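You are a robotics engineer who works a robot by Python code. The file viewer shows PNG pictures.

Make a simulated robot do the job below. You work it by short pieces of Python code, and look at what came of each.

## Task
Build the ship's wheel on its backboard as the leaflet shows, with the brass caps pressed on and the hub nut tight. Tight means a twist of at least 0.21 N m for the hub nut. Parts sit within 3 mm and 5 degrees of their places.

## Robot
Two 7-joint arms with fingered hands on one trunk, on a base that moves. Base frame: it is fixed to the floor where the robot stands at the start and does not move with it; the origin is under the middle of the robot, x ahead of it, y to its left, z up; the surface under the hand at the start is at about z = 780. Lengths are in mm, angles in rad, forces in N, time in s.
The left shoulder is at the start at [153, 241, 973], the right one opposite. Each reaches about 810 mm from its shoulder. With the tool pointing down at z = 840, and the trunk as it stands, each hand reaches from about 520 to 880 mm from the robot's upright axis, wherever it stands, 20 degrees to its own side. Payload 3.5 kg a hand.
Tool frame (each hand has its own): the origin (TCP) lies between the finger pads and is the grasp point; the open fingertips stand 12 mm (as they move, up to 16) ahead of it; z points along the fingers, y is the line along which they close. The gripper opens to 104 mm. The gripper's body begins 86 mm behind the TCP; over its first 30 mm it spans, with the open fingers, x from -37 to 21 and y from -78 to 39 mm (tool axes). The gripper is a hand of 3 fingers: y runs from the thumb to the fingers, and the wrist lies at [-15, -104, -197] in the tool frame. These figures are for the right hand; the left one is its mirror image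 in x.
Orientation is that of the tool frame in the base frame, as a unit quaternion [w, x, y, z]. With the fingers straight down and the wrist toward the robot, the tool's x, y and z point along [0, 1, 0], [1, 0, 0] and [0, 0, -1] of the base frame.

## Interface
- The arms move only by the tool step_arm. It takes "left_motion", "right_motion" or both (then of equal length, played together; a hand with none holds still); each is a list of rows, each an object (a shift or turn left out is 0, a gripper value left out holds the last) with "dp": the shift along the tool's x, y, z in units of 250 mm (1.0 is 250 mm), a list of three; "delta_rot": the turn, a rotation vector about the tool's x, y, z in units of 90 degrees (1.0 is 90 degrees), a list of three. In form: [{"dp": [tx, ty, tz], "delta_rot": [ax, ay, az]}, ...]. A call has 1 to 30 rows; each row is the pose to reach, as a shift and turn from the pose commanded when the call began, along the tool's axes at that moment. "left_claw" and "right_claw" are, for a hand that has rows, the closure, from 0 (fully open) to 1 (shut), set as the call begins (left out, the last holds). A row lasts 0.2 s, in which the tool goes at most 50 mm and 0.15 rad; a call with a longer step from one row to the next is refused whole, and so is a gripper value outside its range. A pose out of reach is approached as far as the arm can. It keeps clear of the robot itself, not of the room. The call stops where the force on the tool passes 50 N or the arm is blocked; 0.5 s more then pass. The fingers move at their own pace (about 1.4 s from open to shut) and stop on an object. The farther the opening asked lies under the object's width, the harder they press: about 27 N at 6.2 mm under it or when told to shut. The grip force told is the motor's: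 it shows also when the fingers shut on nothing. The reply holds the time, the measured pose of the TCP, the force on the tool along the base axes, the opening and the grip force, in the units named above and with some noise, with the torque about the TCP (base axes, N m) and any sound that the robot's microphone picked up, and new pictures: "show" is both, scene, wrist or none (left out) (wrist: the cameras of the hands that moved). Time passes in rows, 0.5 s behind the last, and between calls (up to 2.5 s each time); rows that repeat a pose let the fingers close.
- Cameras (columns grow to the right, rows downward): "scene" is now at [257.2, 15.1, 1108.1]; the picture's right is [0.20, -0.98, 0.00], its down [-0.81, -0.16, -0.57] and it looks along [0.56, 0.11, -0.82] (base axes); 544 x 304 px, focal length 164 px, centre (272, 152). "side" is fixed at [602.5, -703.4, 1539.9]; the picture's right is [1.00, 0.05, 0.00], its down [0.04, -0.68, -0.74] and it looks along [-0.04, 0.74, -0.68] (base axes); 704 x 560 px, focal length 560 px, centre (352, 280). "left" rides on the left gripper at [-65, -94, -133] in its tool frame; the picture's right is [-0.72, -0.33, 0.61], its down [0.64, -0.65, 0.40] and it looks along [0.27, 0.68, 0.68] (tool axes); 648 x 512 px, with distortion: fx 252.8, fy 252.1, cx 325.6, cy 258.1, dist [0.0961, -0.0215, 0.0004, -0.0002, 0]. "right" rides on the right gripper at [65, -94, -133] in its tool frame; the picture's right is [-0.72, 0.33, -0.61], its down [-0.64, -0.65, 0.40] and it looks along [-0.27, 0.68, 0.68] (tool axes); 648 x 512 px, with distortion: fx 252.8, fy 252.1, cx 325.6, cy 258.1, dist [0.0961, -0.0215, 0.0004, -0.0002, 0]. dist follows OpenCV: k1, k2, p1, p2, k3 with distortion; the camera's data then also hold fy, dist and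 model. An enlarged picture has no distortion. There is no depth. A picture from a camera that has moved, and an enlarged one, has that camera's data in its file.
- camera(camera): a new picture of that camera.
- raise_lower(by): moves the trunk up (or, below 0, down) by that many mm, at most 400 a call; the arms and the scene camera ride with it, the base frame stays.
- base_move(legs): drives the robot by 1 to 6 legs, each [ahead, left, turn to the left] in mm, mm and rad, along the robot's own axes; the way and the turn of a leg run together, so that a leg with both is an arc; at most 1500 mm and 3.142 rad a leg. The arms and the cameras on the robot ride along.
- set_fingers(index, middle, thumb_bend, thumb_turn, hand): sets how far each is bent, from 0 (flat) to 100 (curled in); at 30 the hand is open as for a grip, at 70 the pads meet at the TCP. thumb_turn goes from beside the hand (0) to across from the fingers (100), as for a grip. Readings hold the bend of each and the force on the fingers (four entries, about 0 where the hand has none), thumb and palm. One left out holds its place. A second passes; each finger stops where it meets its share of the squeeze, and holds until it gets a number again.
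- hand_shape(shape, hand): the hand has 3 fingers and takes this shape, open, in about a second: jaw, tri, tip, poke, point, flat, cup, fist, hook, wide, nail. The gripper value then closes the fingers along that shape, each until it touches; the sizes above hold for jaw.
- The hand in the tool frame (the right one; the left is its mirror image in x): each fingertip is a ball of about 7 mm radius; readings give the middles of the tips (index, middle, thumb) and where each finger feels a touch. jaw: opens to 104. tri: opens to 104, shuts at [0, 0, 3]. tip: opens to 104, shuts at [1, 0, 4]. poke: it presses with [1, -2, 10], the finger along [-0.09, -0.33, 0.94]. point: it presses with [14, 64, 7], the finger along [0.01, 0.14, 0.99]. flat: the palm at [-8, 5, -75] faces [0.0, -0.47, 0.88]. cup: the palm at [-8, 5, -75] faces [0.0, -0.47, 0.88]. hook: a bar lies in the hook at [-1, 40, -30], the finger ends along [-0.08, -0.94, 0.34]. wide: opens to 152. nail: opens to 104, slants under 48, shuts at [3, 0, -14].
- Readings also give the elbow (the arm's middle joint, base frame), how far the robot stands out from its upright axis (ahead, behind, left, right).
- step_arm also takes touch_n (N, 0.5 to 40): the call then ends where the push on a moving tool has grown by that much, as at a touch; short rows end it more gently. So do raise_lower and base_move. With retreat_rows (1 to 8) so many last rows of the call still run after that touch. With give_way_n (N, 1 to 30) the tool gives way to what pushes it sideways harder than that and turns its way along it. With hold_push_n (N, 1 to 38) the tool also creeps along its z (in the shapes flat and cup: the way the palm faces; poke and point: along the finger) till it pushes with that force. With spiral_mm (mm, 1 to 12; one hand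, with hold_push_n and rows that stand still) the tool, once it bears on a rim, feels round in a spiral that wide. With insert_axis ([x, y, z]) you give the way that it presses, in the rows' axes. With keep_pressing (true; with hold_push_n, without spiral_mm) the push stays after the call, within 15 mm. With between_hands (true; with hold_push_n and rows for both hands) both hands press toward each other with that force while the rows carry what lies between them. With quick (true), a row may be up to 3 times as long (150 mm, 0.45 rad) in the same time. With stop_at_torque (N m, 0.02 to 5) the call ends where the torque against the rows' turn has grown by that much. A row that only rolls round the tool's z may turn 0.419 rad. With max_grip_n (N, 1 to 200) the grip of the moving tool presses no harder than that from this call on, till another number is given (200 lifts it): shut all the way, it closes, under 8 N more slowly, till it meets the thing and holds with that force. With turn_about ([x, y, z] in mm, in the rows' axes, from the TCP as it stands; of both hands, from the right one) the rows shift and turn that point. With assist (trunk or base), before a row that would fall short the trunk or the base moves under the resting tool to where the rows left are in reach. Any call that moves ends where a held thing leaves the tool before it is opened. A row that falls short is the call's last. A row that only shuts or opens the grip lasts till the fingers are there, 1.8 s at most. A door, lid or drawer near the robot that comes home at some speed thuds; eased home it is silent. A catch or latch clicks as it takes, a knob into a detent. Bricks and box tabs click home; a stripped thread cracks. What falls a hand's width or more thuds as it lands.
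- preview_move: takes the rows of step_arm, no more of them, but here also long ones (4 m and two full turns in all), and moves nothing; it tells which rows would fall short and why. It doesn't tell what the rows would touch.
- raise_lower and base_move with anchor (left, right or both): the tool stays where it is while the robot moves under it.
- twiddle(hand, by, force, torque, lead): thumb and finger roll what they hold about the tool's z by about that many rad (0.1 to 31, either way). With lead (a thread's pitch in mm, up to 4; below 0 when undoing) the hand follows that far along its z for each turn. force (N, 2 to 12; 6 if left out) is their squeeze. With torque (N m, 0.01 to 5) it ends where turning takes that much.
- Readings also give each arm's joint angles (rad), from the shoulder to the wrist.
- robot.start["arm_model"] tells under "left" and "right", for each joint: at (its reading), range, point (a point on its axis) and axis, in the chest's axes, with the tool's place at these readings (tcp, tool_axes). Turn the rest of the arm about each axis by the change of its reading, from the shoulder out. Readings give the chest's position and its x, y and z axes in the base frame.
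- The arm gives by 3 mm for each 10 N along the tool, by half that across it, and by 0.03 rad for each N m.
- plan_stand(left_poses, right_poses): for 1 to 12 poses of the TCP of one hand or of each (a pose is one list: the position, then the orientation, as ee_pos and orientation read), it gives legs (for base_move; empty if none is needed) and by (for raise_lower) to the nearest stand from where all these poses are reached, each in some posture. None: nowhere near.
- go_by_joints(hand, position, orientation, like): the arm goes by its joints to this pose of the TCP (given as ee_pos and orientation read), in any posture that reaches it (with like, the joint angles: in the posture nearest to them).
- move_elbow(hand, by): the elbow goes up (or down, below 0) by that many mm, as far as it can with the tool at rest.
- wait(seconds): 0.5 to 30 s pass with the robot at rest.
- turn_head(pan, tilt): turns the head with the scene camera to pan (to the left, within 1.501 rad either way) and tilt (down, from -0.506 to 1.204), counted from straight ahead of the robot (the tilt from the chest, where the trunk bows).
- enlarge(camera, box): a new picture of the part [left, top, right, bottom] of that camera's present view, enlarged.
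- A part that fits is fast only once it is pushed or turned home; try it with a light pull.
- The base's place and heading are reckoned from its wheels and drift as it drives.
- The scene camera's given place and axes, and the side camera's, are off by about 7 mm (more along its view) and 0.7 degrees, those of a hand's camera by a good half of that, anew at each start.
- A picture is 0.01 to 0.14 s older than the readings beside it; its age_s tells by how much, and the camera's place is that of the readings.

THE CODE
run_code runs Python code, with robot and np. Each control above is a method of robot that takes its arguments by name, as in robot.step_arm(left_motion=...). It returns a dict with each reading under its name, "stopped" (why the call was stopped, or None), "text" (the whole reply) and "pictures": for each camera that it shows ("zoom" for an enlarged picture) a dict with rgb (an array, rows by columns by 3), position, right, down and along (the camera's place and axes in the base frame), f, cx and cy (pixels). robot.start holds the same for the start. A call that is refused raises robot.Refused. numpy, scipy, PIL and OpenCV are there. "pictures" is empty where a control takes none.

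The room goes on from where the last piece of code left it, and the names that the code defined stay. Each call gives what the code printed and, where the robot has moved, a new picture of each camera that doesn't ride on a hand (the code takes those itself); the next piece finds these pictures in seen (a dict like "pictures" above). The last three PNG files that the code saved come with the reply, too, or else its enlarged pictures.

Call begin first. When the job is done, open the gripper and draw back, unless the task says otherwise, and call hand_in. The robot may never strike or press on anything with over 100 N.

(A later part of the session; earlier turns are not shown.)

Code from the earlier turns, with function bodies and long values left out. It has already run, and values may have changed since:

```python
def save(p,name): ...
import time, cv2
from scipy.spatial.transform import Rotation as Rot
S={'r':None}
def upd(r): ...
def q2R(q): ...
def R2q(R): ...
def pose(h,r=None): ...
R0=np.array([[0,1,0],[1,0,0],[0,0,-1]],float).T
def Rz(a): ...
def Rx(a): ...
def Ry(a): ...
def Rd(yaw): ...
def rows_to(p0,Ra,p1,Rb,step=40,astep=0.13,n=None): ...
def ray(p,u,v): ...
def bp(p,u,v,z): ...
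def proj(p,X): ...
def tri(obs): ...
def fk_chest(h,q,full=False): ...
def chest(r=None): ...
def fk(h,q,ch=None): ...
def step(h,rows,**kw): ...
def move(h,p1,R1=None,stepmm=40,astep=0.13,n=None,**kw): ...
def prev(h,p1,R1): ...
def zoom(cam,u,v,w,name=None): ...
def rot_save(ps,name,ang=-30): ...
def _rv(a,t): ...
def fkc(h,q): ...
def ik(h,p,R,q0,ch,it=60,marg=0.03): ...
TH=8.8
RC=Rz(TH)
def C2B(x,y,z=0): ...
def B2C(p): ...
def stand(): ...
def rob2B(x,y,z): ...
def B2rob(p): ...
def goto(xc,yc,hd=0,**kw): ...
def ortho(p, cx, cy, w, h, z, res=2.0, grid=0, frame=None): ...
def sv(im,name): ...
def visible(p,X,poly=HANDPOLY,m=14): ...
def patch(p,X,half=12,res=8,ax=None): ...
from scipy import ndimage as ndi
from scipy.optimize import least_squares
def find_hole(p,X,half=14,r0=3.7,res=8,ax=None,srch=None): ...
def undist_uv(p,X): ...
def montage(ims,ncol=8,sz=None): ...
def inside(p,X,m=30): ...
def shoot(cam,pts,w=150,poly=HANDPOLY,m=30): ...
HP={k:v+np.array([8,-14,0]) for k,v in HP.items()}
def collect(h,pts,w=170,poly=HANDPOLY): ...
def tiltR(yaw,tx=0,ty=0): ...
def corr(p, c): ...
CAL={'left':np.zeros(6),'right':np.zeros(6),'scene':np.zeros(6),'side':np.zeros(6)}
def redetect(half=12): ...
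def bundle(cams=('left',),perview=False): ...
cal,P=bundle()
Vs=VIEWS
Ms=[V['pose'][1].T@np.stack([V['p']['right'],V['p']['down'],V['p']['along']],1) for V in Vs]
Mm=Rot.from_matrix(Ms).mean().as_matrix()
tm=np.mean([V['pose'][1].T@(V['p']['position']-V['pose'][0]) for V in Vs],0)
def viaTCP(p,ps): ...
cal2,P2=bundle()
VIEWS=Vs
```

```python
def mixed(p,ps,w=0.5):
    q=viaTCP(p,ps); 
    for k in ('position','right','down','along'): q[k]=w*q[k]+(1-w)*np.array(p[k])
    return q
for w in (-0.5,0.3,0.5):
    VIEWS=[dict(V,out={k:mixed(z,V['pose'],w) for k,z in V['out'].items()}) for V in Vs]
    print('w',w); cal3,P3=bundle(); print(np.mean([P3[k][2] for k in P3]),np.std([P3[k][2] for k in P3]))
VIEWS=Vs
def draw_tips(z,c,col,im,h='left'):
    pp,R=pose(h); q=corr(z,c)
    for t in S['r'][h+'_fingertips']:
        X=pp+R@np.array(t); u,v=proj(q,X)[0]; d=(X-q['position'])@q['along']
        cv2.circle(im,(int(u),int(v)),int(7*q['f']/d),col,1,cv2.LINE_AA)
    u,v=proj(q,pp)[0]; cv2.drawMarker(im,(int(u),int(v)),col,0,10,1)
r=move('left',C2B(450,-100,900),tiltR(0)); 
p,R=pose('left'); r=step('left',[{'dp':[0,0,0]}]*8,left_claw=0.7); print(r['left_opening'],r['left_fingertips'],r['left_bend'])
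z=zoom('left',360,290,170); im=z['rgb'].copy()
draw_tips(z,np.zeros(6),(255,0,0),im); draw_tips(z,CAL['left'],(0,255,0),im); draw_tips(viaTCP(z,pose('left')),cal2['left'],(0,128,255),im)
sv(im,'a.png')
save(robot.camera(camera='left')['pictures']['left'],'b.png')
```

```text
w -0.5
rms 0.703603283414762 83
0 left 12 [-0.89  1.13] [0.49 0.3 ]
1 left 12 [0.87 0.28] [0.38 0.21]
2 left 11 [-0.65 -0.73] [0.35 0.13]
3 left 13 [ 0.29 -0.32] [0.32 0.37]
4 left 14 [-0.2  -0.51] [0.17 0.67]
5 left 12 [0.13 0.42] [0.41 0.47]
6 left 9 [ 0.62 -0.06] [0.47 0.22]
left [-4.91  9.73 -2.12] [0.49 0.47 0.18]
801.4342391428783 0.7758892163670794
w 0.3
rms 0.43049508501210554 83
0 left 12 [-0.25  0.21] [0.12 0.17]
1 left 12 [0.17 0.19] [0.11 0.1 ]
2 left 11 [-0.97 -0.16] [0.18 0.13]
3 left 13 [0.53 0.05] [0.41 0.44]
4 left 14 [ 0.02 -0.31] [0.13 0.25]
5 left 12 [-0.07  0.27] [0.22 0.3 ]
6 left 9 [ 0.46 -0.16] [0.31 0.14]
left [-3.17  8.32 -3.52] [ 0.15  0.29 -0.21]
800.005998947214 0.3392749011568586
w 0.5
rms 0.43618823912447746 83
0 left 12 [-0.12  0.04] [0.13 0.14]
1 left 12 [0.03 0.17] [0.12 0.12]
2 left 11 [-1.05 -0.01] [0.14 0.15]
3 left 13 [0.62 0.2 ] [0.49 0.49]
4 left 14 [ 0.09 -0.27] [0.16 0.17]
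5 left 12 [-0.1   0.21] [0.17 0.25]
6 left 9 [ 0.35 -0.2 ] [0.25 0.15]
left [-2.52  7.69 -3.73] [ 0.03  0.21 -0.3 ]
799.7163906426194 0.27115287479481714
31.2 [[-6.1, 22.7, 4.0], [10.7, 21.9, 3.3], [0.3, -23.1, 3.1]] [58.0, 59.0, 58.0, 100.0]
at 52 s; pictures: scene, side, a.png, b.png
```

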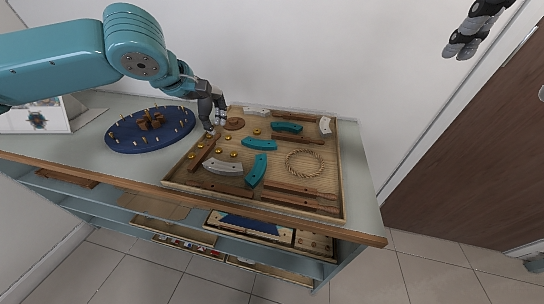

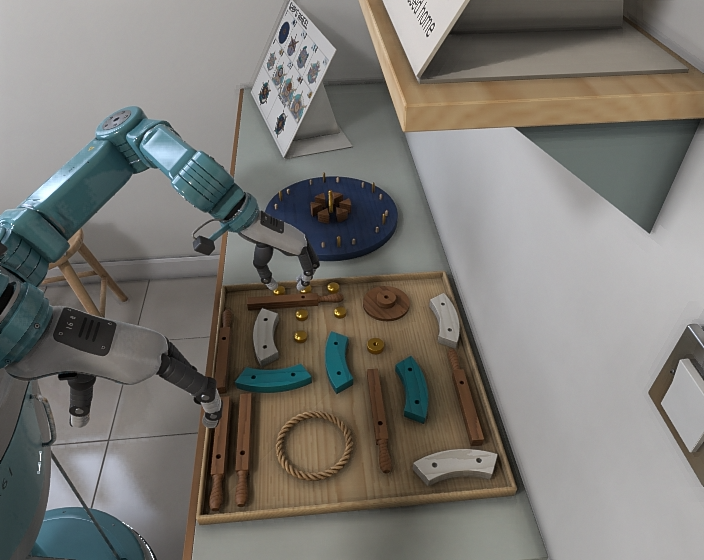

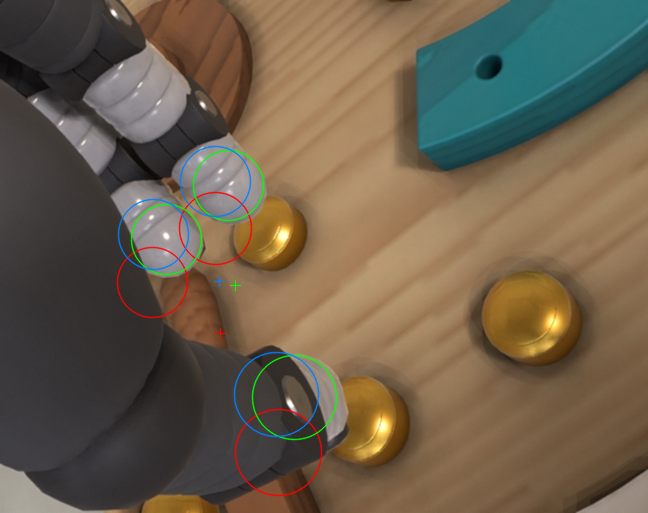

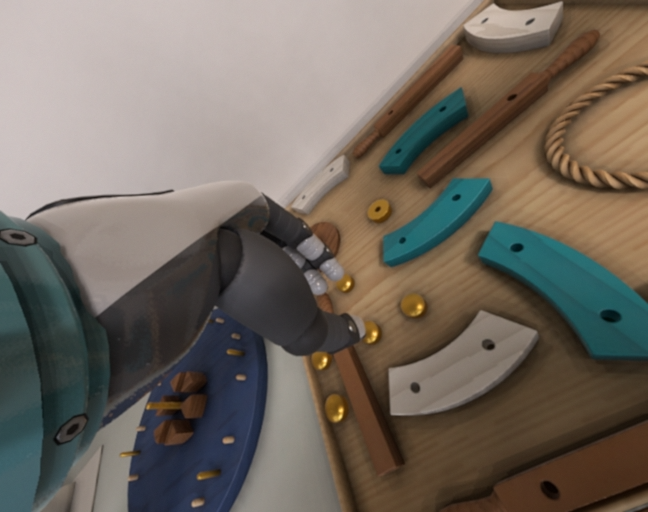

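```python
WMIX=0.5
VIEWS=[dict(V,out={k:mixed(z,V['pose'],WMIX) for k,z in V['out'].items()}) for V in Vs]
import io,contextlib
with contextlib.redirect_stdout(io.StringIO()): cal,P=bundle()
CAL['left']=cal['left']; HP.update(P); VIEWS=Vs
def fix(z,cam='left'):
    if cam=='left': return corr(mixed(z,pose('left'),WMIX),CAL['left'])
    return corr(z,CAL[cam])
def cam(c='left'): return fix(robot.camera(camera=c)['pictures'][c],c)
def look(X,w=150,c='left',p=None):
    p=p or cam(c); u,v=proj(p,X)[0]; return fix(zoom(c,u,v,w),c)
def settle(s=0.5): return upd(robot.wait(seconds=s))
def camdiff():
    z=robot.camera(camera='left')['pictures']['left']; pp,R=pose('left'); return z['position']-pp-R@tm
print(camdiff())
r=move('left',C2B(425,-100,870),tiltR(0)); settle(); print(camdiff())
A=look(C2B(330,-170,800),260); A2=look(C2B(450,-160,785),200)
r=move('left',C2B(425,-170,870),tiltR(0)); settle(); print(camdiff())
B=look(C2B(330,-240,800),260)
r=move('left',C2B(480,-170,870),tiltR(0)); settle(); print(camdiff())
Cc=look(C2B(330,-200,800),260); C2_=look(C2B(450,-160,785),200)
sv(np.vstack([ortho(q,340,-200,300,100,800,3.5,10) for q in (A,B,Cc)]),'a.png')
save(A,'b.png');save(Cc,'c.png')
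def ncc(a,b):
    a=a.astype(float).mean(2);b=b.astype(float).mean(2); a=a-ndi.gaussian_filter(a,8);b=b-ndi.gaussian_filter(b,8); return (a*b).sum()/np.sqrt((a*a).sum()*(b*b).sum())
print([(z,round(ncc(ortho(A2,450,-170,30,30,z,4),ortho(C2_,450,-170,30,30,z,4)),2)) for z in range(776,792)])
```

```text
[ 0.48 -0.95  1.86]
[-1.22 -1.15 -1.14]
[-1.82 -0.45 -0.14]
[0.47 1.74 0.  ]
[(776, np.float64(-0.35)), (777, np.float64(-0.36)), (778, np.float64(-0.35)), (779, np.float64(-0.26)), (780, np.float64(-0.12)), (781, np.float64(0.05)), (782, np.float64(0.23)), (783, np.float64(0.41)), (784, np.float64(0.59)), (785, np.float64(0.76)), (786, np.float64(0.88)), (787, np.float64(0.93)), (788, np.float64(0.92)), (789, np.float64(0.84)), (790, np.float64(0.7)), (791, np.float64(0.53))]
at 57 s; pictures: scene, side, a.png, b.png, c.png
```

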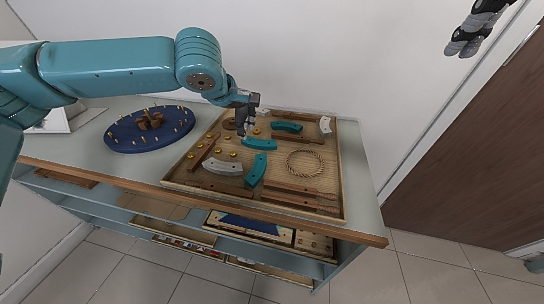

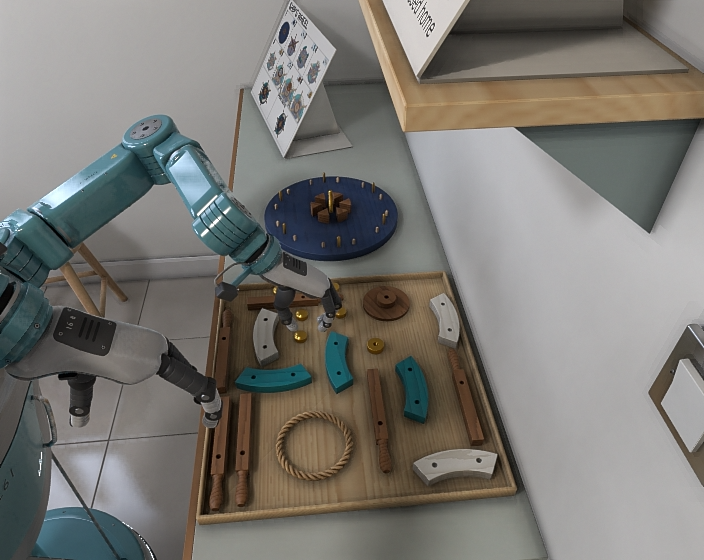

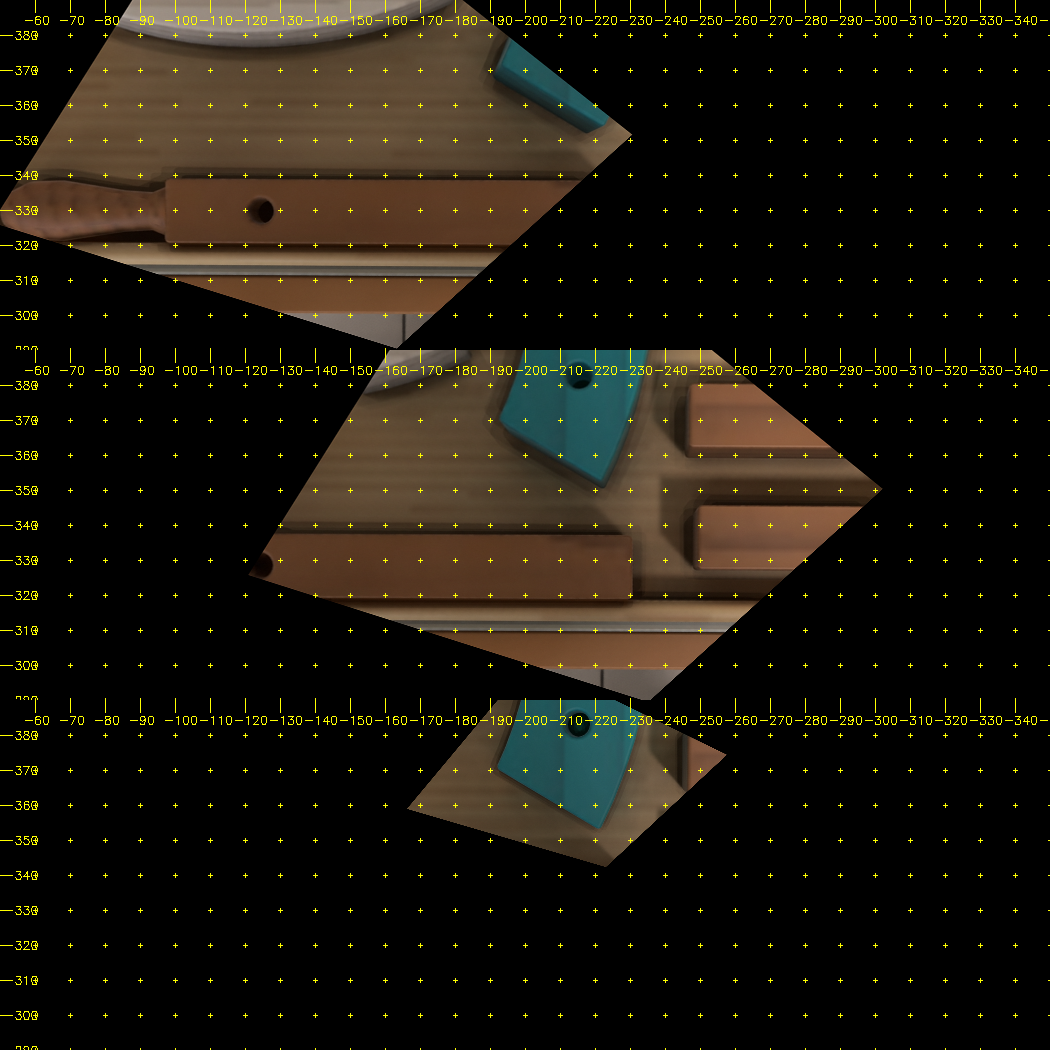

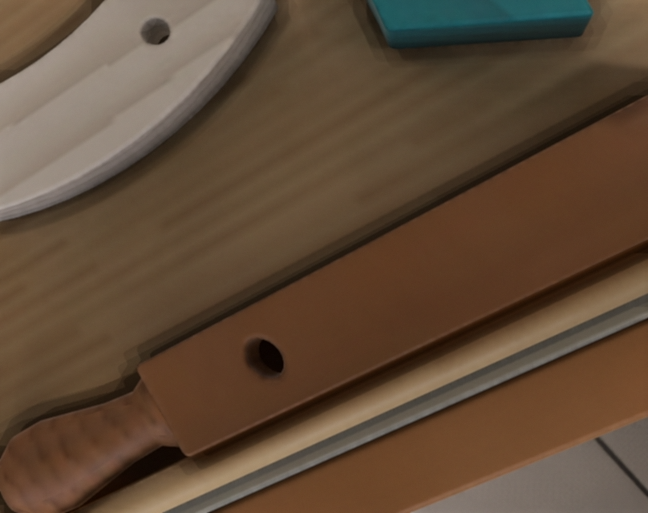

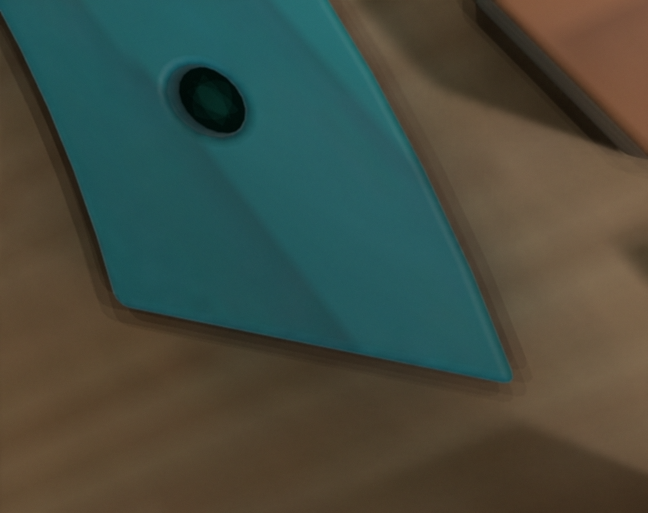

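```python
EXP=[]
Z0={'dp':[0,0,0]}
for d in [(0,0,0),(10,0,0),(10,0,0),(-10,0,0),(-10,0,0),(0,10,0),(0,-10,0),(0,0,10),(0,0,-10),(0,0,0),(0,0,0)]:
    dd=R0.T@np.array(d,float)
    r=step('left',[{'dp':(dd/250).tolist()}]*3); settle()
    p=robot.camera(camera='left')['pictures']['left']; pf=fix(p)
    u,v=proj(pf,HP['T3a'])[0]; z=zoom('left',u,v,130); ps=pose('left')
    o=[]
    for w in (0,1):
        q=corr(mixed(z,ps,w),CAL['left']); o.append(B2C(find_hole(q,HP['T3a'])['X']-HP['T3a'])[:2])
    print(d,B2C(ps[0]),'diff',B2C(z['position']-ps[0]-ps[1]@tm),'given',o[0],'tcp',o[1],S['r']['chest position'],S['r']['robot x, y, heading'])
```

```text
(0, 0, 0) [ 480.05 -168.02  869.8 ] diff [-0.43  0.01  0.6 ] given [-0.37 -0.2 ] tcp [-0.12  0.35] [60.7, -338.3, 986.1] [-67.6, -354.5, 0.141]
(10, 0, 0) [ 489.69 -168.5   869.4 ] diff [-0.89  0.28  1.7 ] given [-1.19 -0.7 ] tcp [-0.65 -0.65] [60.7, -338.3, 986.1] [-67.6, -354.5, 0.141]
(10, 0, 0) [ 499.56 -167.5   869.1 ] diff [1.24 1.67 1.  ] given [0.24 1.15] tcp [-1.04 -0.21] [60.7, -338.3, 986.1] [-67.6, -354.5, 0.141]
(-10, 0, 0) [ 489.89 -167.82  871.3 ] diff [ 0.25  1.12 -0.9 ] given [-0.88 -0.05] tcp [-0.83 -0.65] [60.7, -338.3, 986.1] [-67.6, -354.5, 0.141]
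(-10, 0, 0) [ 481.29 -167.81  870.4 ] diff [-1.27  0.44  0.7 ] given [-0.38 -0.44] tcp [ 0.71 -0.38] [60.7, -338.3, 986.1] [-67.6, -354.5, 0.141]
(0, 10, 0) [ 480.02 -159.72  869.7 ] diff [-0.95  2.52  0.3 ] given [-0.98  0.66] tcp [-0.21 -1.67] [60.7, -338.3, 986.1] [-67.6, -354.5, 0.141]
(0, -10, 0) [ 479.09 -167.67  869.4 ] diff [-0.2   0.18  1.4 ] given [-0.88 -0.18] tcp [-0.89  0.15] [60.7, -338.3, 986.1] [-67.6, -354.5, 0.141]
(0, 0, 10) [ 480.12 -168.84  879.8 ] diff [-0.8   0.27  1.1 ] given [-0.3  -0.45] tcp [ 0.17 -0.28] [60.7, -338.3, 986.1] [-67.6, -354.5, 0.141]
(0, 0, -10) [ 480.44 -169.39  871.  ] diff [-1.51  0.88 -0.6 ] given [-1.03 -0.02] tcp [ 0.78 -0.6 ] [61.2, -338.4, 987.3] [-67.6, -354.5, 0.141]
(0, 0, 0) [ 480.44 -169.39  871.  ] diff [-1.61  0.9  -0.6 ] given [-1.15  0.01] tcp [ 0.75 -0.6 ] [61.2, -338.4, 987.3] [-67.6, -354.5, 0.141]
(0, 0, 0) [ 480.44 -169.39  871.  ] diff [-1.61  0.9  -0.6 ] given [-1.14  0.01] tcp [ 0.76 -0.61] [61.2, -338.4, 987.3] [-67.6, -354.5, 0.141]
at 71 s; pictures: scene, side, 212_zoom.png, 216_zoom.png, 220_zoom.png
```

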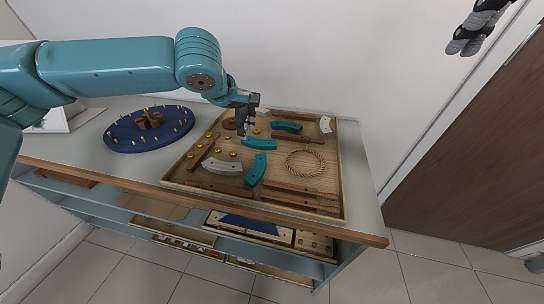

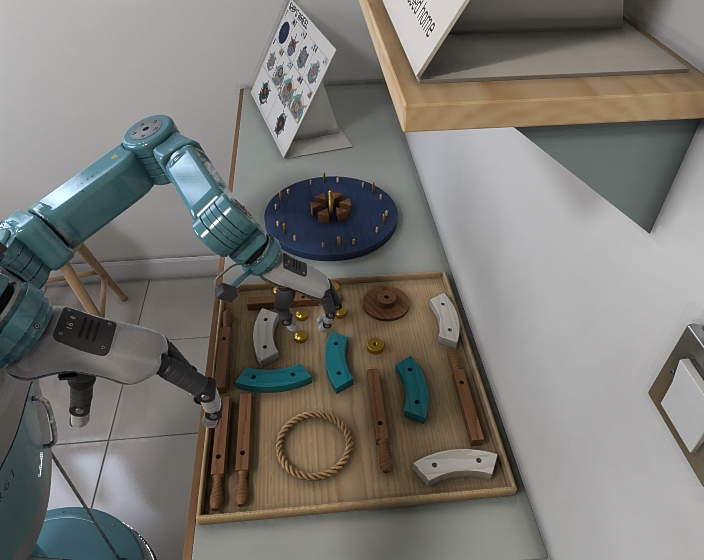

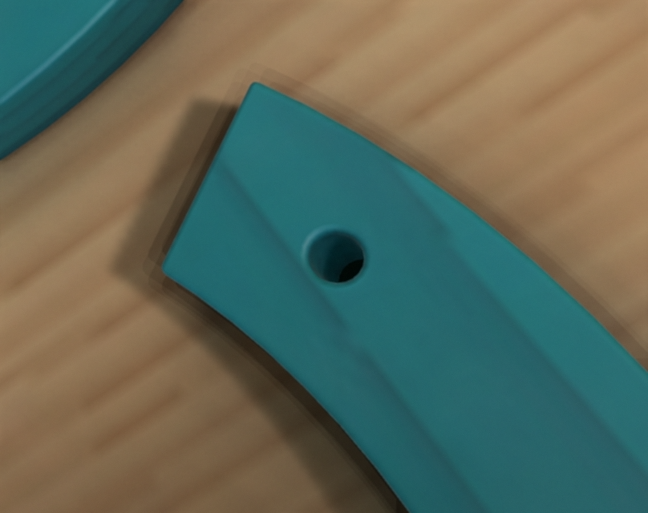

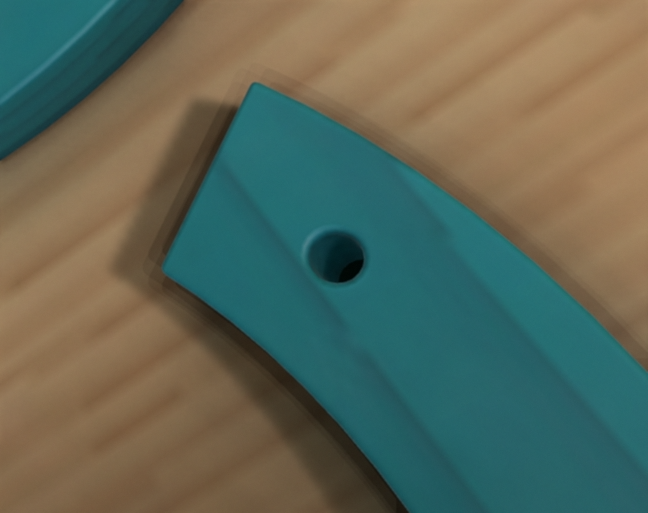

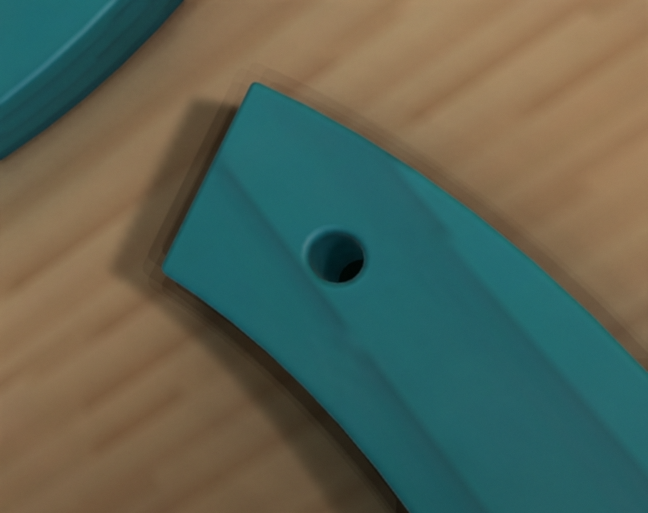

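```python
CMD={'left':pose('left'),'right':pose('right')}
def blendR(Ra,Rb,w): return Ra@Rot.from_rotvec(w*Rot.from_matrix(Ra.T@Rb).as_rotvec()).as_matrix()
def resync(h='left',w=1.0):
    p,R=pose(h); c,C=CMD[h]; CMD[h]=(c+w*(p-c),blendR(C,R,w))
def step(h,rows,**kw):
    c,C=CMD[h]
    r=robot.step_arm(**{h+'_motion':rows},**kw); upd(r)
    l=rows[-1]; CMD[h]=(c+C@np.array(l.get('dp',[0,0,0]))*250, C@Rot.from_rotvec(np.array(l.get('delta_rot',[0,0,0]))*np.pi/2).as_matrix())
    p,R=pose(h); e=np.linalg.norm(p-CMD[h][0]); ea=np.degrees(Rot.from_matrix(R.T@CMD[h][1]).magnitude())
    if r['stopped']: print('STOPPED:',r['stopped'])
    if r['stopped'] or 'hold_push_n' in kw or 'give_way_n' in kw: resync(h)
    elif e>4 or ea>1.5:
        print('OFF by',B2C(p-CMD[h][0]),round(ea,1),'deg'); print(r['text'][-400:]); resync(h)
    return r
def move(h,p1,R1=None,stepmm=35,astep=0.12,n=None,hold=1,**kw):
    p0,Ra=CMD[h]; p1=np.array(p1,float)
    if R1 is None: R1=Ra
    rows=rows_to(p0,Ra,p1,R1,stepmm,astep,n)
    while len(rows)+hold>30:
        r=step(h,rows[:25],**kw)
        if r['stopped']: return r
        rows=rows_to(*CMD[h],p1,R1,stepmm,astep)
    far=np.linalg.norm(p1-p0)>40
    r=step(h,rows+[rows[-1]]*hold,**kw)
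    if far and not r['stopped']: resync(h,0.2)
    return r
def rel(h,d,**kw): return move(h,CMD[h][0]+RC@np.array(d,float),**kw)
def grip(h,c,n=4,**kw): return step(h,[Z0]*n,**{h+'_claw':float(c)},**kw)
def claw_for(mm): return 1-mm/104.0
def fix(z,cam='left',wc=None):
    if cam!='left': return corr(z,CAL[cam])
    wc=WC[0] if wc is None else wc
    a=mixed(z,pose('left'),0.5); b=viaTCP(z,CMD['left'])
    for k in ('position','right','down','along'): a[k]=wc*b[k]+(1-wc)*a[k]
    return corr(a,CAL['left'])
WC=[0.6]
_goto=goto
def goto(xc,yc,hd=0,**kw):
    o0,t0=stand(); r=_goto(xc,yc,hd,**kw); o1,t1=stand()
    for h in CMD:
        c,C=CMD[h]; D=Rz(t1-t0); CMD[h]=(o1+D@(c-o0),D@C); resync(h,0.5)
    return r
def st(h='left'):
    r=S['r']; p,R=pose(h); Rc=RC.T@R
    print(h,'C',B2C(p),'yaw %.1f'%np.degrees(np.arctan2(Rc[1,1],Rc[0,1])),'z-axis',Rc[:,2],'F',B2C(r[h+'_wrist_force']),'T',r[h+'_torque'],'open',r[h+'_opening'],'grip',r[h+'_gripper_force'],'ff',r[h+'_finger forces'],'q',r[h+'_joint angles'])
r=move('left',C2B(400,-130,930),tiltR(0)); st()
r=goto(-30,60)
r=upd(robot.turn_head(pan=0.45,tilt=0.7)); psc=r['pictures']['scene']
st(); save(cam(),'b.png')
```

```text
left C [ 399.61 -127.43  928.9 ] yaw -0.0 z-axis [-0.  0. -1.] F [-0.22  0.54 -0.2 ] T [-0.02, 0.02, -0.01] open 31.2 grip 0.1 ff [0.0, 0.1, 0.1, 0.0, 0.1, 0.0] q [2.445, 1.031, -1.56, 2.25, 1.44, -1.538, 1.229]
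stand C [-32.02  65.06] -0.55
left C [488.08 280.63 928.9 ] yaw 0.3 z-axis [-0.  0. -1.] F [ 0.14 -1.03  0.  ] T [-0.04, -0.01, 0.0] open 31.2 grip 0.1 ff [0.1, 0.0, 0.0, 0.0, 0.1, 0.0] q [2.445, 1.031, -1.56, 2.248, 1.44, -1.538, 1.229]
at 76 s; pictures: scene, side, b.png
```

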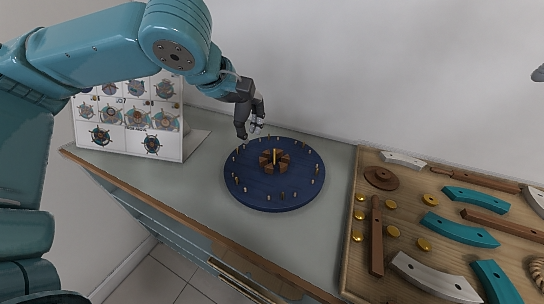

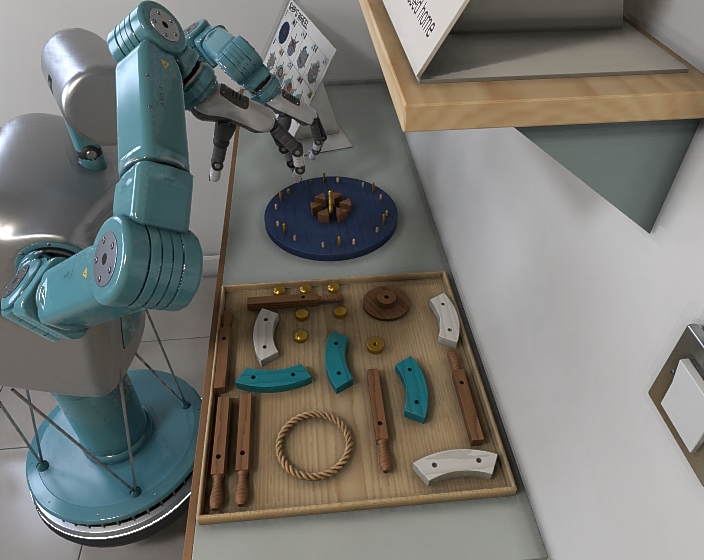

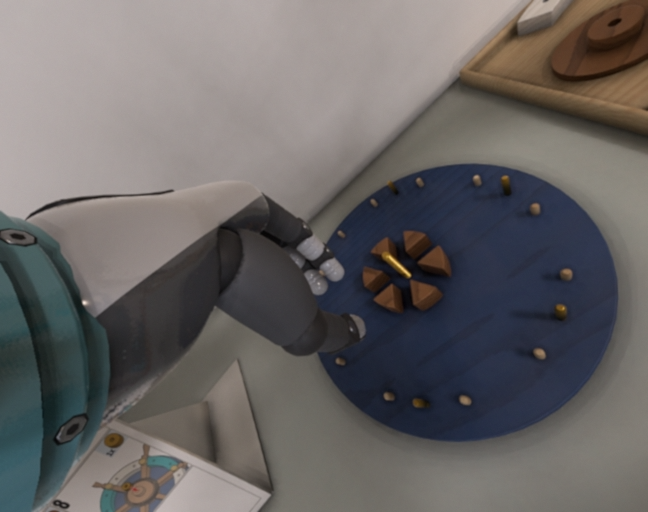

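```python
BV=[]
def board_views(n=None):
    p=cam(); out=[]
    for (x,y) in [(545,240),(450,200),(450,300),(560,130),(640,220)]:
        X=C2B(x,y,800)
        if visible(p,X,None): out.append(look(X,190,p=p))
    return out
settle(); BV.append(board_views())
r=move('left',C2B(480,370,900),tiltR(10)); settle(); BV.append(board_views()); save(cam(),'a.png')
r=move('left',C2B(520,260,910),tiltR(-50)); settle(); BV.append(board_views()); st()
sv(montage([BV[0][0]['rgb'][:512],BV[1][0]['rgb'][:512],BV[2][0]['rgb'][:512],BV[1][1]['rgb'][:512]],2),'b.png')
print([len(b) for b in BV],BV[0][0]['rgb'].shape)
```

```text
left C [518.72 262.23 909.1 ] yaw -49.8 z-axis [-0.  0. -1.] F [0.18 0.48 0.5 ] T [0.03, 0.03, -0.02] open 31.2 grip 0.1 ff [0.0, 0.0, 0.1, 0.0, 0.0, 0.1] q [2.307, 1.063, -1.559, 1.965, 1.812, -1.159, 0.08]
[5, 3, 5] (513, 648, 3)
at 81 s; pictures: scene, side, a.png, b.png
```

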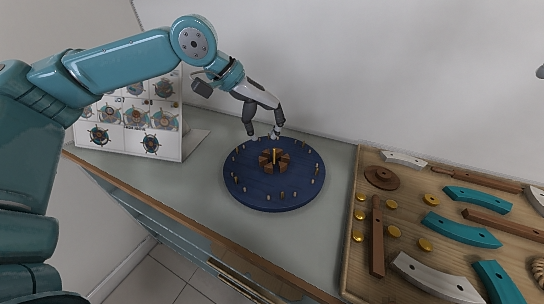

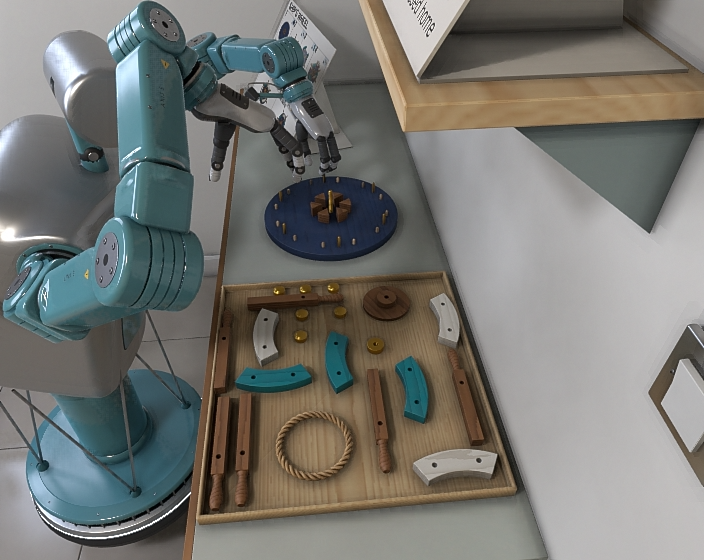

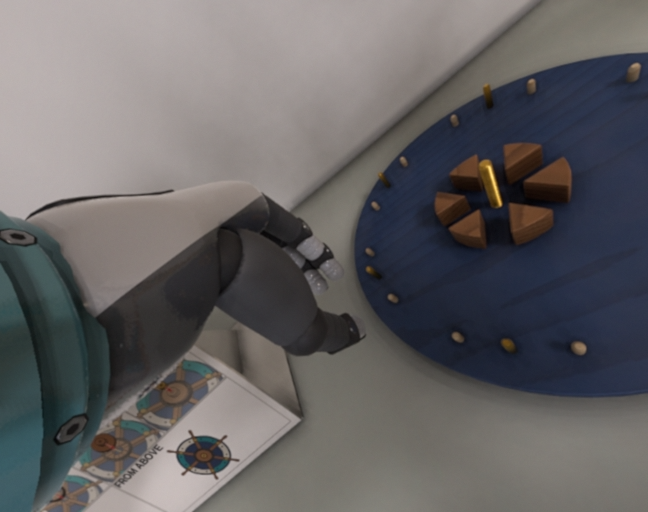

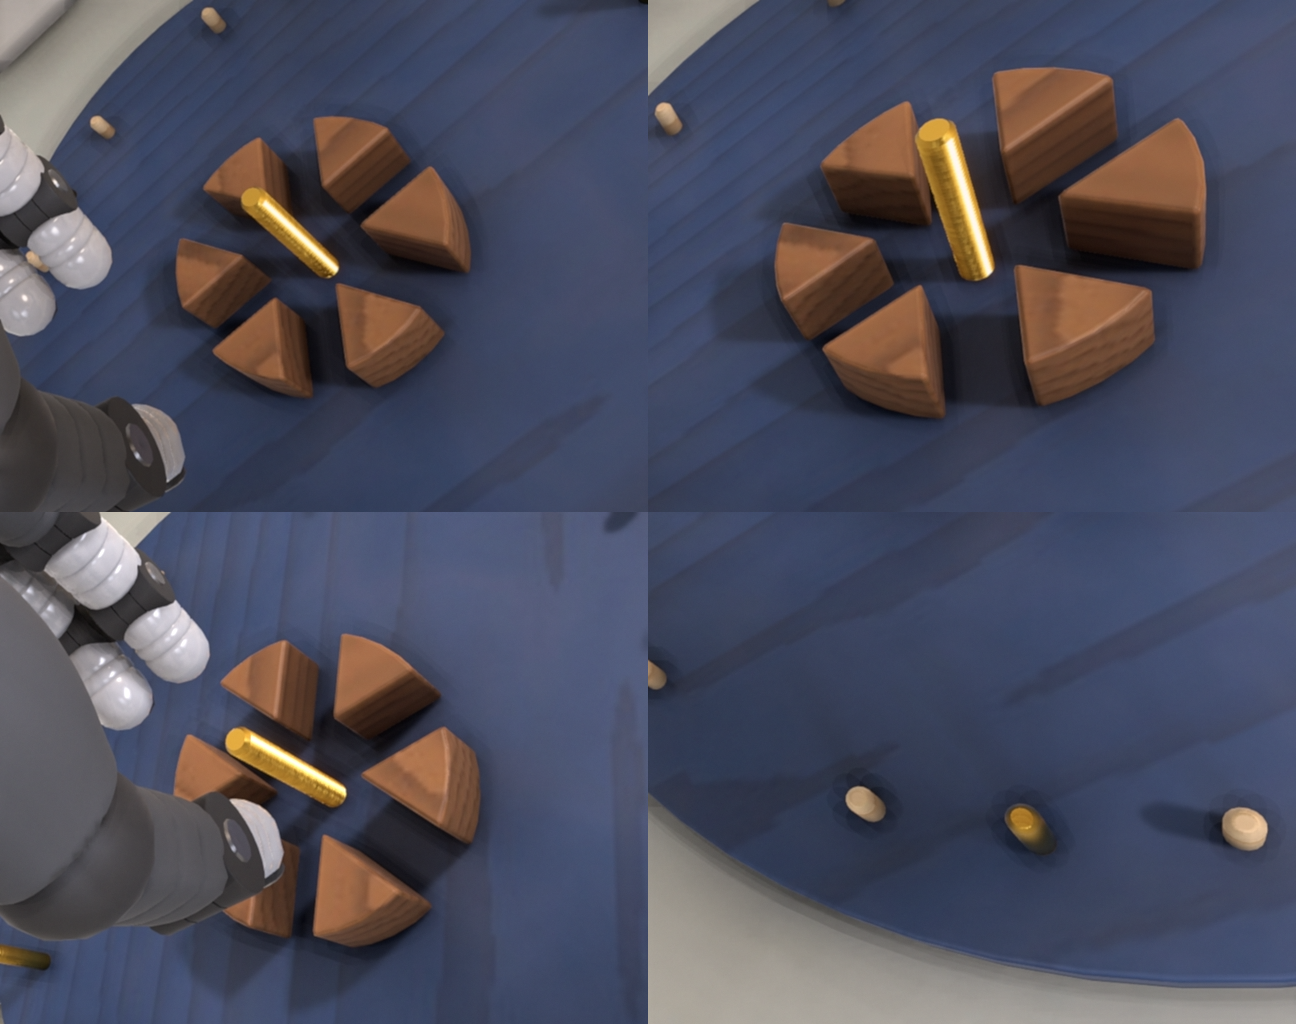

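```python
_a=np.linspace(0,2*np.pi,24,endpoint=False); _A=np.linspace(0,2*np.pi,180,endpoint=False)
def ring(c,r,z,a=_a): return np.stack([c[0]+r*np.cos(a),c[1]+r*np.sin(a),np.full(len(a),z)],1)
def pinshape(c,r,z0,h,ch=1.2,cl=2.5): return np.vstack([ring(c,r,z0),ring(c,r,z0+h-cl),ring(c,r-ch,z0+h)])
def chanRB(p):
    if '_rb' not in p:
        im=p['rgb'].astype(np.float32); p['_rb']=cv2.GaussianBlur(np.log((im[...,0]+8)/(im[...,2]+8)),(0,0),1.0)
    return p['_rb']
def hull_samples(uv,sp):
    h=cv2.convexHull(uv.astype(np.float32),clockwise=False)[:,0].astype(float); c=h.mean(0)
    h2=np.roll(h,-1,0); L=np.linalg.norm(h2-h,axis=1); cs=np.r_[0,np.cumsum(L)]
    s=np.arange(0,cs[-1],sp); i=np.clip(np.searchsorted(cs,s,side='right')-1,0,len(h)-1)
    t=(h2-h)[i]/np.maximum(L[i,None],1e-9); P=h[i]+t*(s-cs[i])[:,None]; n=np.stack([t[:,1],-t[:,0]],1)
    n*=np.sign(((P-c)*n).sum(1))[:,None]; return P,n
def edge_search(ch,P,n,rng,pol,thr):
    H,W=ch.shape[:2]; s=np.arange(-rng,rng+0.01,0.5)
    X=P[:,0,None]+n[:,0,None]*s-0.5; Y=P[:,1,None]+n[:,1,None]*s-0.5
    ok=(X.min(1)>2)&(X.max(1)<W-3)&(Y.min(1)>2)&(Y.max(1)<H-3)
    if ch.ndim==2:
        v=ndi.map_coordinates(ch,[Y,X],order=1,mode='nearest'); g=np.gradient(v,axis=1)*2*pol
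    else:
        g=np.sqrt(sum(np.gradient(ndi.map_coordinates(ch[...,c],[Y,X],order=1,mode='nearest'),axis=1)**2 for c in range(3)))*2
    g=ndi.gaussian_filter1d(g,1.5,axis=1)
    j=np.argmax(g*(1-0.3*(s/rng)**2),1); gm=g[np.arange(len(P)),j]; ok&=(gm>thr)&(j>0)&(j<len(s)-1)
    return P+n*s[j][:,None],ok
def fit_convex(pics,shapes,x0,rngs=(4,2,1.2),prior=None,thr=0.06,draw=False,verbose=True,mask=None):
    # shapes(x,i)-> list of (points, polarity, sample spacing in mm)
    x=np.array(x0,float)
    for rng in rngs:
        obs=[]
        for i,p in enumerate(pics):
            for j,(Pt,pol,spm) in enumerate(shapes(x,i)):
                dep=(Pt-p['position'])@p['along']
                if dep.min()<25: continue
                uv=proj(p,Pt); H,W=p['rgb'].shape[:2]
                if uv[:,0].max()<0 or uv[:,0].min()>W or uv[:,1].max()<0 or uv[:,1].min()>H: continue
                sc=p['f']/dep.mean(); P,n=hull_samples(uv,max(2,spm*sc))
                E,ok=edge_search(chanRB(p),P,n,max(2,rng*sc),pol,thr)
                if mask is not None: ok&=mask(p,P,j)
                if ok.sum()>=3: obs.append((i,j,E[ok],n[ok],sc))
        def f(y):
            sh={};o=[]
            for i,j,E,n,sc in obs:
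                if i not in sh: sh[i]=shapes(y,i)
                uv=proj(pics[i],sh[i][j][0]); o.append(((E*n).sum(1)-(n@uv.T).max(1))/sc)
            o=np.concatenate(o)
            return o if prior is None else np.r_[o,prior(y)]
        s=least_squares(f,x,loss='cauchy',f_scale=max(0.25,rng/6),diff_step=None,x_scale=1.0,max_nfev=25); x=s.x
    e=s.fun
    if verbose: print('fit n',len(e),'median |e| %.2f'%np.median(np.abs(e)),'inl %.2f'%np.mean(np.abs(e)<0.5))
    ims=[]
    if draw:
        for i,p in enumerate(pics):
            im=p['rgb'].copy()
            for Pt,pol,spm in shapes(x,i):
                if ((Pt-p['position'])@p['along']).min()<25: continue
                h=cv2.convexHull((proj(p,Pt)-0.5).astype(np.float32))[:,0]
                cv2.polylines(im,[np.clip(h*16,-1e6,1e6).astype(np.int32)],True,(0,255,0),1,cv2.LINE_AA,4)
            ims.append(im[:512])
    return x,ims
def pol2(c,r,a): return np.array([c[0]+r*np.cos(np.radians(a)),c[1]+r*np.sin(np.radians(a))])
def wedge(c,a,zb,h,R,w):
    r0=w/np.sin(np.radians(30)); da=30-np.degrees(np.arcsin(w/R))
    pts=[pol2(c,r0+0.6,a)]+[pol2(c,R,a+t) for t in np.linspace(-da+0.4,da-0.4,7)]
    return np.array([[*q,z] for q in pts for z in (zb,zb+h)])
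# first guess from the picture: bolt foot and one pin
p=BV[0][0]; c0=bp(p,326,268,796); print(B2C(c0))
p=BV[1][1]; q=bp(p,1036-648,838-512,796); print(B2C(q),np.linalg.norm(q-c0),np.degrees(np.arctan2(*(q-c0)[1::-1]))-TH)
print(tri([(BV[0][0],326,268),(BV[1][0],976-648,268),(BV[2][0],335,793-512)]))
print(tri([(BV[0][0],253,200),(BV[1][0],934-648,131),(BV[2][0],238,741-512)]))
print(tri([(BV[0][0],363,226),(BV[1][0],1060-648,195)]))
```

```text
[545.45 243.95 796.  ]
[433.98 299.19 796.  ] 124.40481677668454 153.63822017397067
(array([500.82, 324.5 , 797.15]), [0.28382734399682685, 1.6163093915089521, 1.8896344454443257])
(array([501.57, 324.58, 851.88]), [0.3436919951460424, 2.000638704120729, 2.1412516734466793])
(array([493.64, 304.5 , 822.  ]), [0.43480295163954996, 0.4348029516394146])
at 81 s; pictures: none, as the robot has not moved
```

```python
pics=[p for b in BV for p in b]; grp=[g for g,b in enumerate(BV) for p in b]
names='cx cy a zb R hp rp hd rd hb rb hw Rw w Rb da Rd'.split()
x0=np.r_[500.8,324.5,TH+33.6,797,125,23,2.8,11,3,55,4,25,42,9.7,150,15,125,np.zeros(6)]
def shp(x,i):
    cx,cy,a,zb,R,hp,rp,hd,rd,hb,rb,hw,Rw,w,Rb,da,Rd=x[:17]; g=grp[i]
    off=np.zeros(3) if g==0 else x[17+3*(g-1):20+3*(g-1)]
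    c=np.array([cx,cy]); o=[]
    for k in range(6):
        o.append((pinshape(pol2(c,R,a+60*k),rp,zb,hp),-1,1.0))
        for s in (-1,1): o.append((pinshape(pol2(c,Rd,a+60*k+s*da),rd,zb,hd),-1,1.0))
        o.append((wedge(c,a+30+60*k,zb,hw,Rw,w),-1,2.0))
    o.append((pinshape(c,rb,zb,hb,1,1.5),-1,1.5))
    o.append((np.vstack([ring(c,Rb,zb-1,_A),ring(c,Rb-1,zb,_A),ring(c,Rb,781,_A)]),1,4))
    return [(P+off,a_,b_) for P,a_,b_ in o]
t=time.time()
x,ims=fit_convex(pics,shp,x0,rngs=(4,2.5,1.5,1),prior=lambda y:y[17:]*0.5,draw=True); print(time.time()-t)
print(dict(zip(names,np.round(x[:17],2))),x[17:])
sv(montage(ims[:4]+ims[5:7],3),'a.png')
```

```text
fit n 4540 median |e| 0.13 inl 0.96
62.99357843399048
{'cx': np.float64(504.28), 'cy': np.float64(324.82), 'a': np.float64(42.1), 'zb': np.float64(791.37), 'R': np.float64(128.23), 'hp': np.float64(26.32), 'rp': np.float64(2.8), 'hd': np.float64(12.3), 'rd': np.float64(3.29), 'hb': np.float64(57.48), 'rb': np.float64(4.42), 'hw': np.float64(23.85), 'Rw': np.float64(45.79), 'w': np.float64(9.6), 'Rb': np.float64(153.46), 'da': np.float64(15.01), 'Rd': np.float64(128.16)} [ 0.99 -2.42  0.68 -1.45  1.01  0.02]
at 81 s; pictures: a.png
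```

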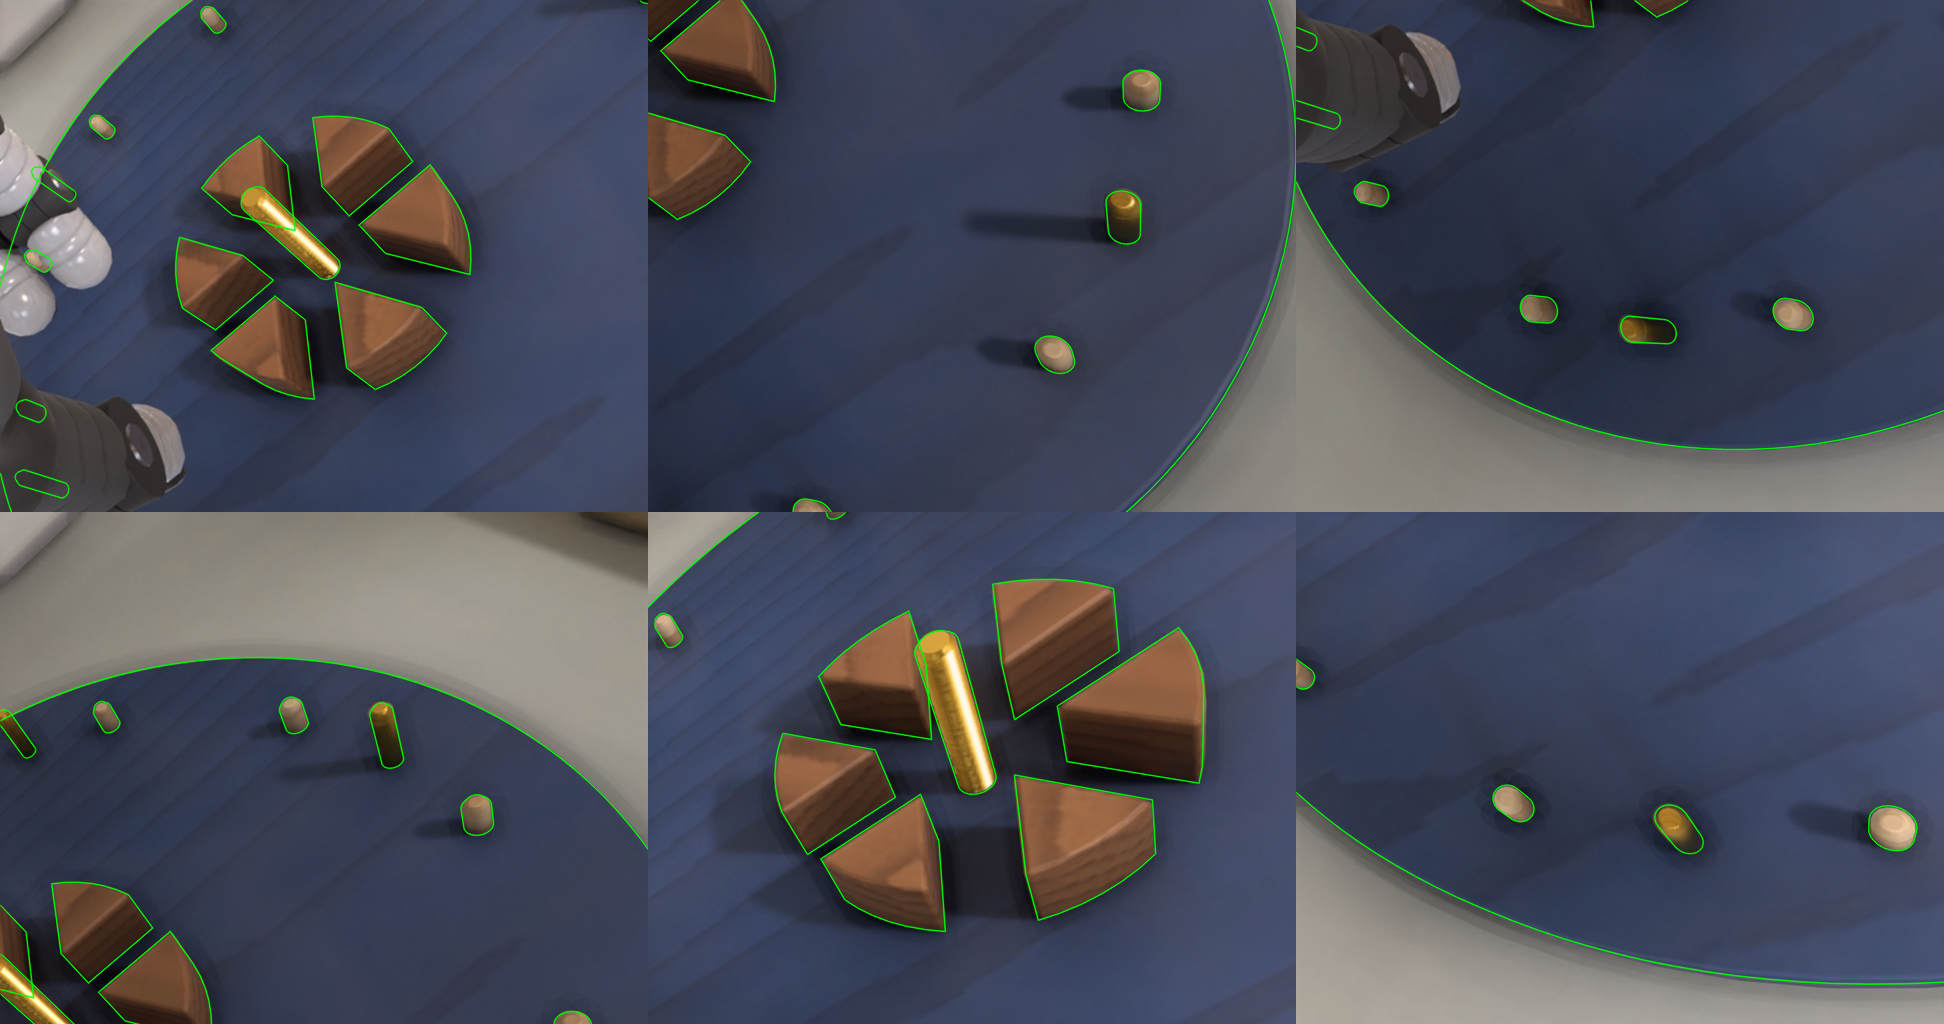

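```python
def fit_convex(pics,shapes,x0,rngs=(4,2,1.2),prior=None,thr=0.06,draw=False,verbose=True,mask=None,chan=None):
    x=np.array(x0,float); chan=chan or chanRB
    for rng in rngs:
        rows=[];rhs=[]
        for i,p in enumerate(pics):
            S0=shapes(x,i); SJ=[]
            for m in range(len(x)):
                y=x.copy();y[m]+=0.01; SJ.append(shapes(y,i))
            for j,(Pt,pol,spm) in enumerate(S0):
                dep=(Pt-p['position'])@p['along']
                if dep.min()<25: continue
                uv=proj(p,Pt); H,W=p['rgb'].shape[:2]
                if uv[:,0].max()<0 or uv[:,0].min()>W or uv[:,1].max()<0 or uv[:,1].min()>H: continue
                sc=p['f']/dep.mean(); P,n=hull_samples(uv,max(2,spm*sc))
                E,ok=edge_search(chan(p),P,n,max(2,rng*sc),pol,thr)
                if mask is not None: ok&=mask(p,P,j)
                if ok.sum()<3: continue
                E,n,P=E[ok],n[ok],P[ok]
                # nearest two hull points give the local motion
                sup=(n@uv.T); top=np.argsort(-sup,1)[:,:2]; a,b=uv[top[:,0]],uv[top[:,1]]
                tt=np.clip(((P-a)*(b-a)).sum(1)/np.maximum(((b-a)**2).sum(1),1e-9),0,1)[:,None]
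                J=np.stack([(((proj(p,SJ[m][j][0])-uv)[top[:,0]]*(1-tt)+(proj(p,SJ[m][j][0])-uv)[top[:,1]]*tt)*n).sum(1)/0.01/sc for m in range(len(x))],1)
                rows.append(J); rhs.append(((E-P)*n).sum(1)/sc)
        J=np.vstack(rows);b=np.concatenate(rhs)
        s=least_squares(lambda d:(b-J@d) if prior is None else np.r_[b-J@d,prior(x+d)],np.zeros(len(x)),loss='cauchy',f_scale=max(0.25,rng/6)); x=x+s.x
    e=s.fun[:len(b)]
    if verbose: print('fit n',len(e),'median |e| %.2f'%np.median(np.abs(e)),'inl %.2f'%np.mean(np.abs(e)<0.5))
    ims=[]
    if draw:
        for i,p in enumerate(pics):
            im=p['rgb'].copy()
            for Pt,pol,spm in shapes(x,i):
                if ((Pt-p['position'])@p['along']).min()<25: continue
                h=cv2.convexHull((proj(p,Pt)-0.5).astype(np.float32))[:,0]
                cv2.polylines(im,[np.clip(h*16,-1e6,1e6).astype(np.int32)],True,(0,255,0),1,cv2.LINE_AA,4)
            ims.append(cv2.resize(im,(648,512)) if im.shape[:2]!=(513,648) else im[:512])
    return x,ims
BM=dict(hp=25.6,rp=2.7,hd=12,rd=3.2,hb=56,rb=4.3,hw=23.2,Rw=44.6,w=9.4,Rb=149.6)
def board_local(parts='pdwbr'):
    c=np.zeros(2);o=[];m=BM
    for k in range(6):
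        if 'p' in parts: o.append((pinshape(pol2(c,125,60*k),m['rp'],0,m['hp']),-1,1.0))
        if 'd' in parts:
            for s in (-1,1): o.append((pinshape(pol2(c,125,60*k+s*15),m['rd'],0,m['hd']),-1,1.0))
        if 'w' in parts: o.append((wedge(c,30+60*k,0,m['hw'],m['Rw'],m['w']),-1,2.0))
    if 'b' in parts: o.append((pinshape(c,m['rb'],0,m['hb'],1,1.5),-1,1.5))
    if 'r' in parts: o.append((np.vstack([ring(c,m['Rb'],-1,_A),ring(c,m['Rb']-1,0,_A),ring(c,m['Rb'],-17,_A)]),1,4))
    return o
def rigid(loc):
    def f(x,i):
        R=_rv(np.array([0,0,1.]),np.radians(x[2])); t=np.array([x[0],x[1],x[3]])
        return [(P@R.T+t,a,b) for P,a,b in loc]
    return f
for g,b in enumerate(BV):
    t=time.time(); xx,ims=fit_convex(b,rigid(board_local()),[501,324.5,42.1,798],rngs=(5,3,1.5,1),draw=True); print(xx,B2C([xx[0],xx[1],0]),time.time()-t)
```

```text
fit n 1803 median |e| 0.13 inl 0.97
[500.44 323.62  42.11 798.15] [544.06 243.25   0.  ] 0.8701562881469727
fit n 1127 median |e| 0.11 inl 0.97
[501.19 323.11  42.09 798.06] [544.72 242.63   0.  ] 0.40949344635009766
fit n 1486 median |e| 0.14 inl 0.94
[499.25 326.66  42.08 797.68] [543.35 246.44   0.  ] 0.7551476955413818
at 81 s; pictures: none, as the robot has not moved
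```

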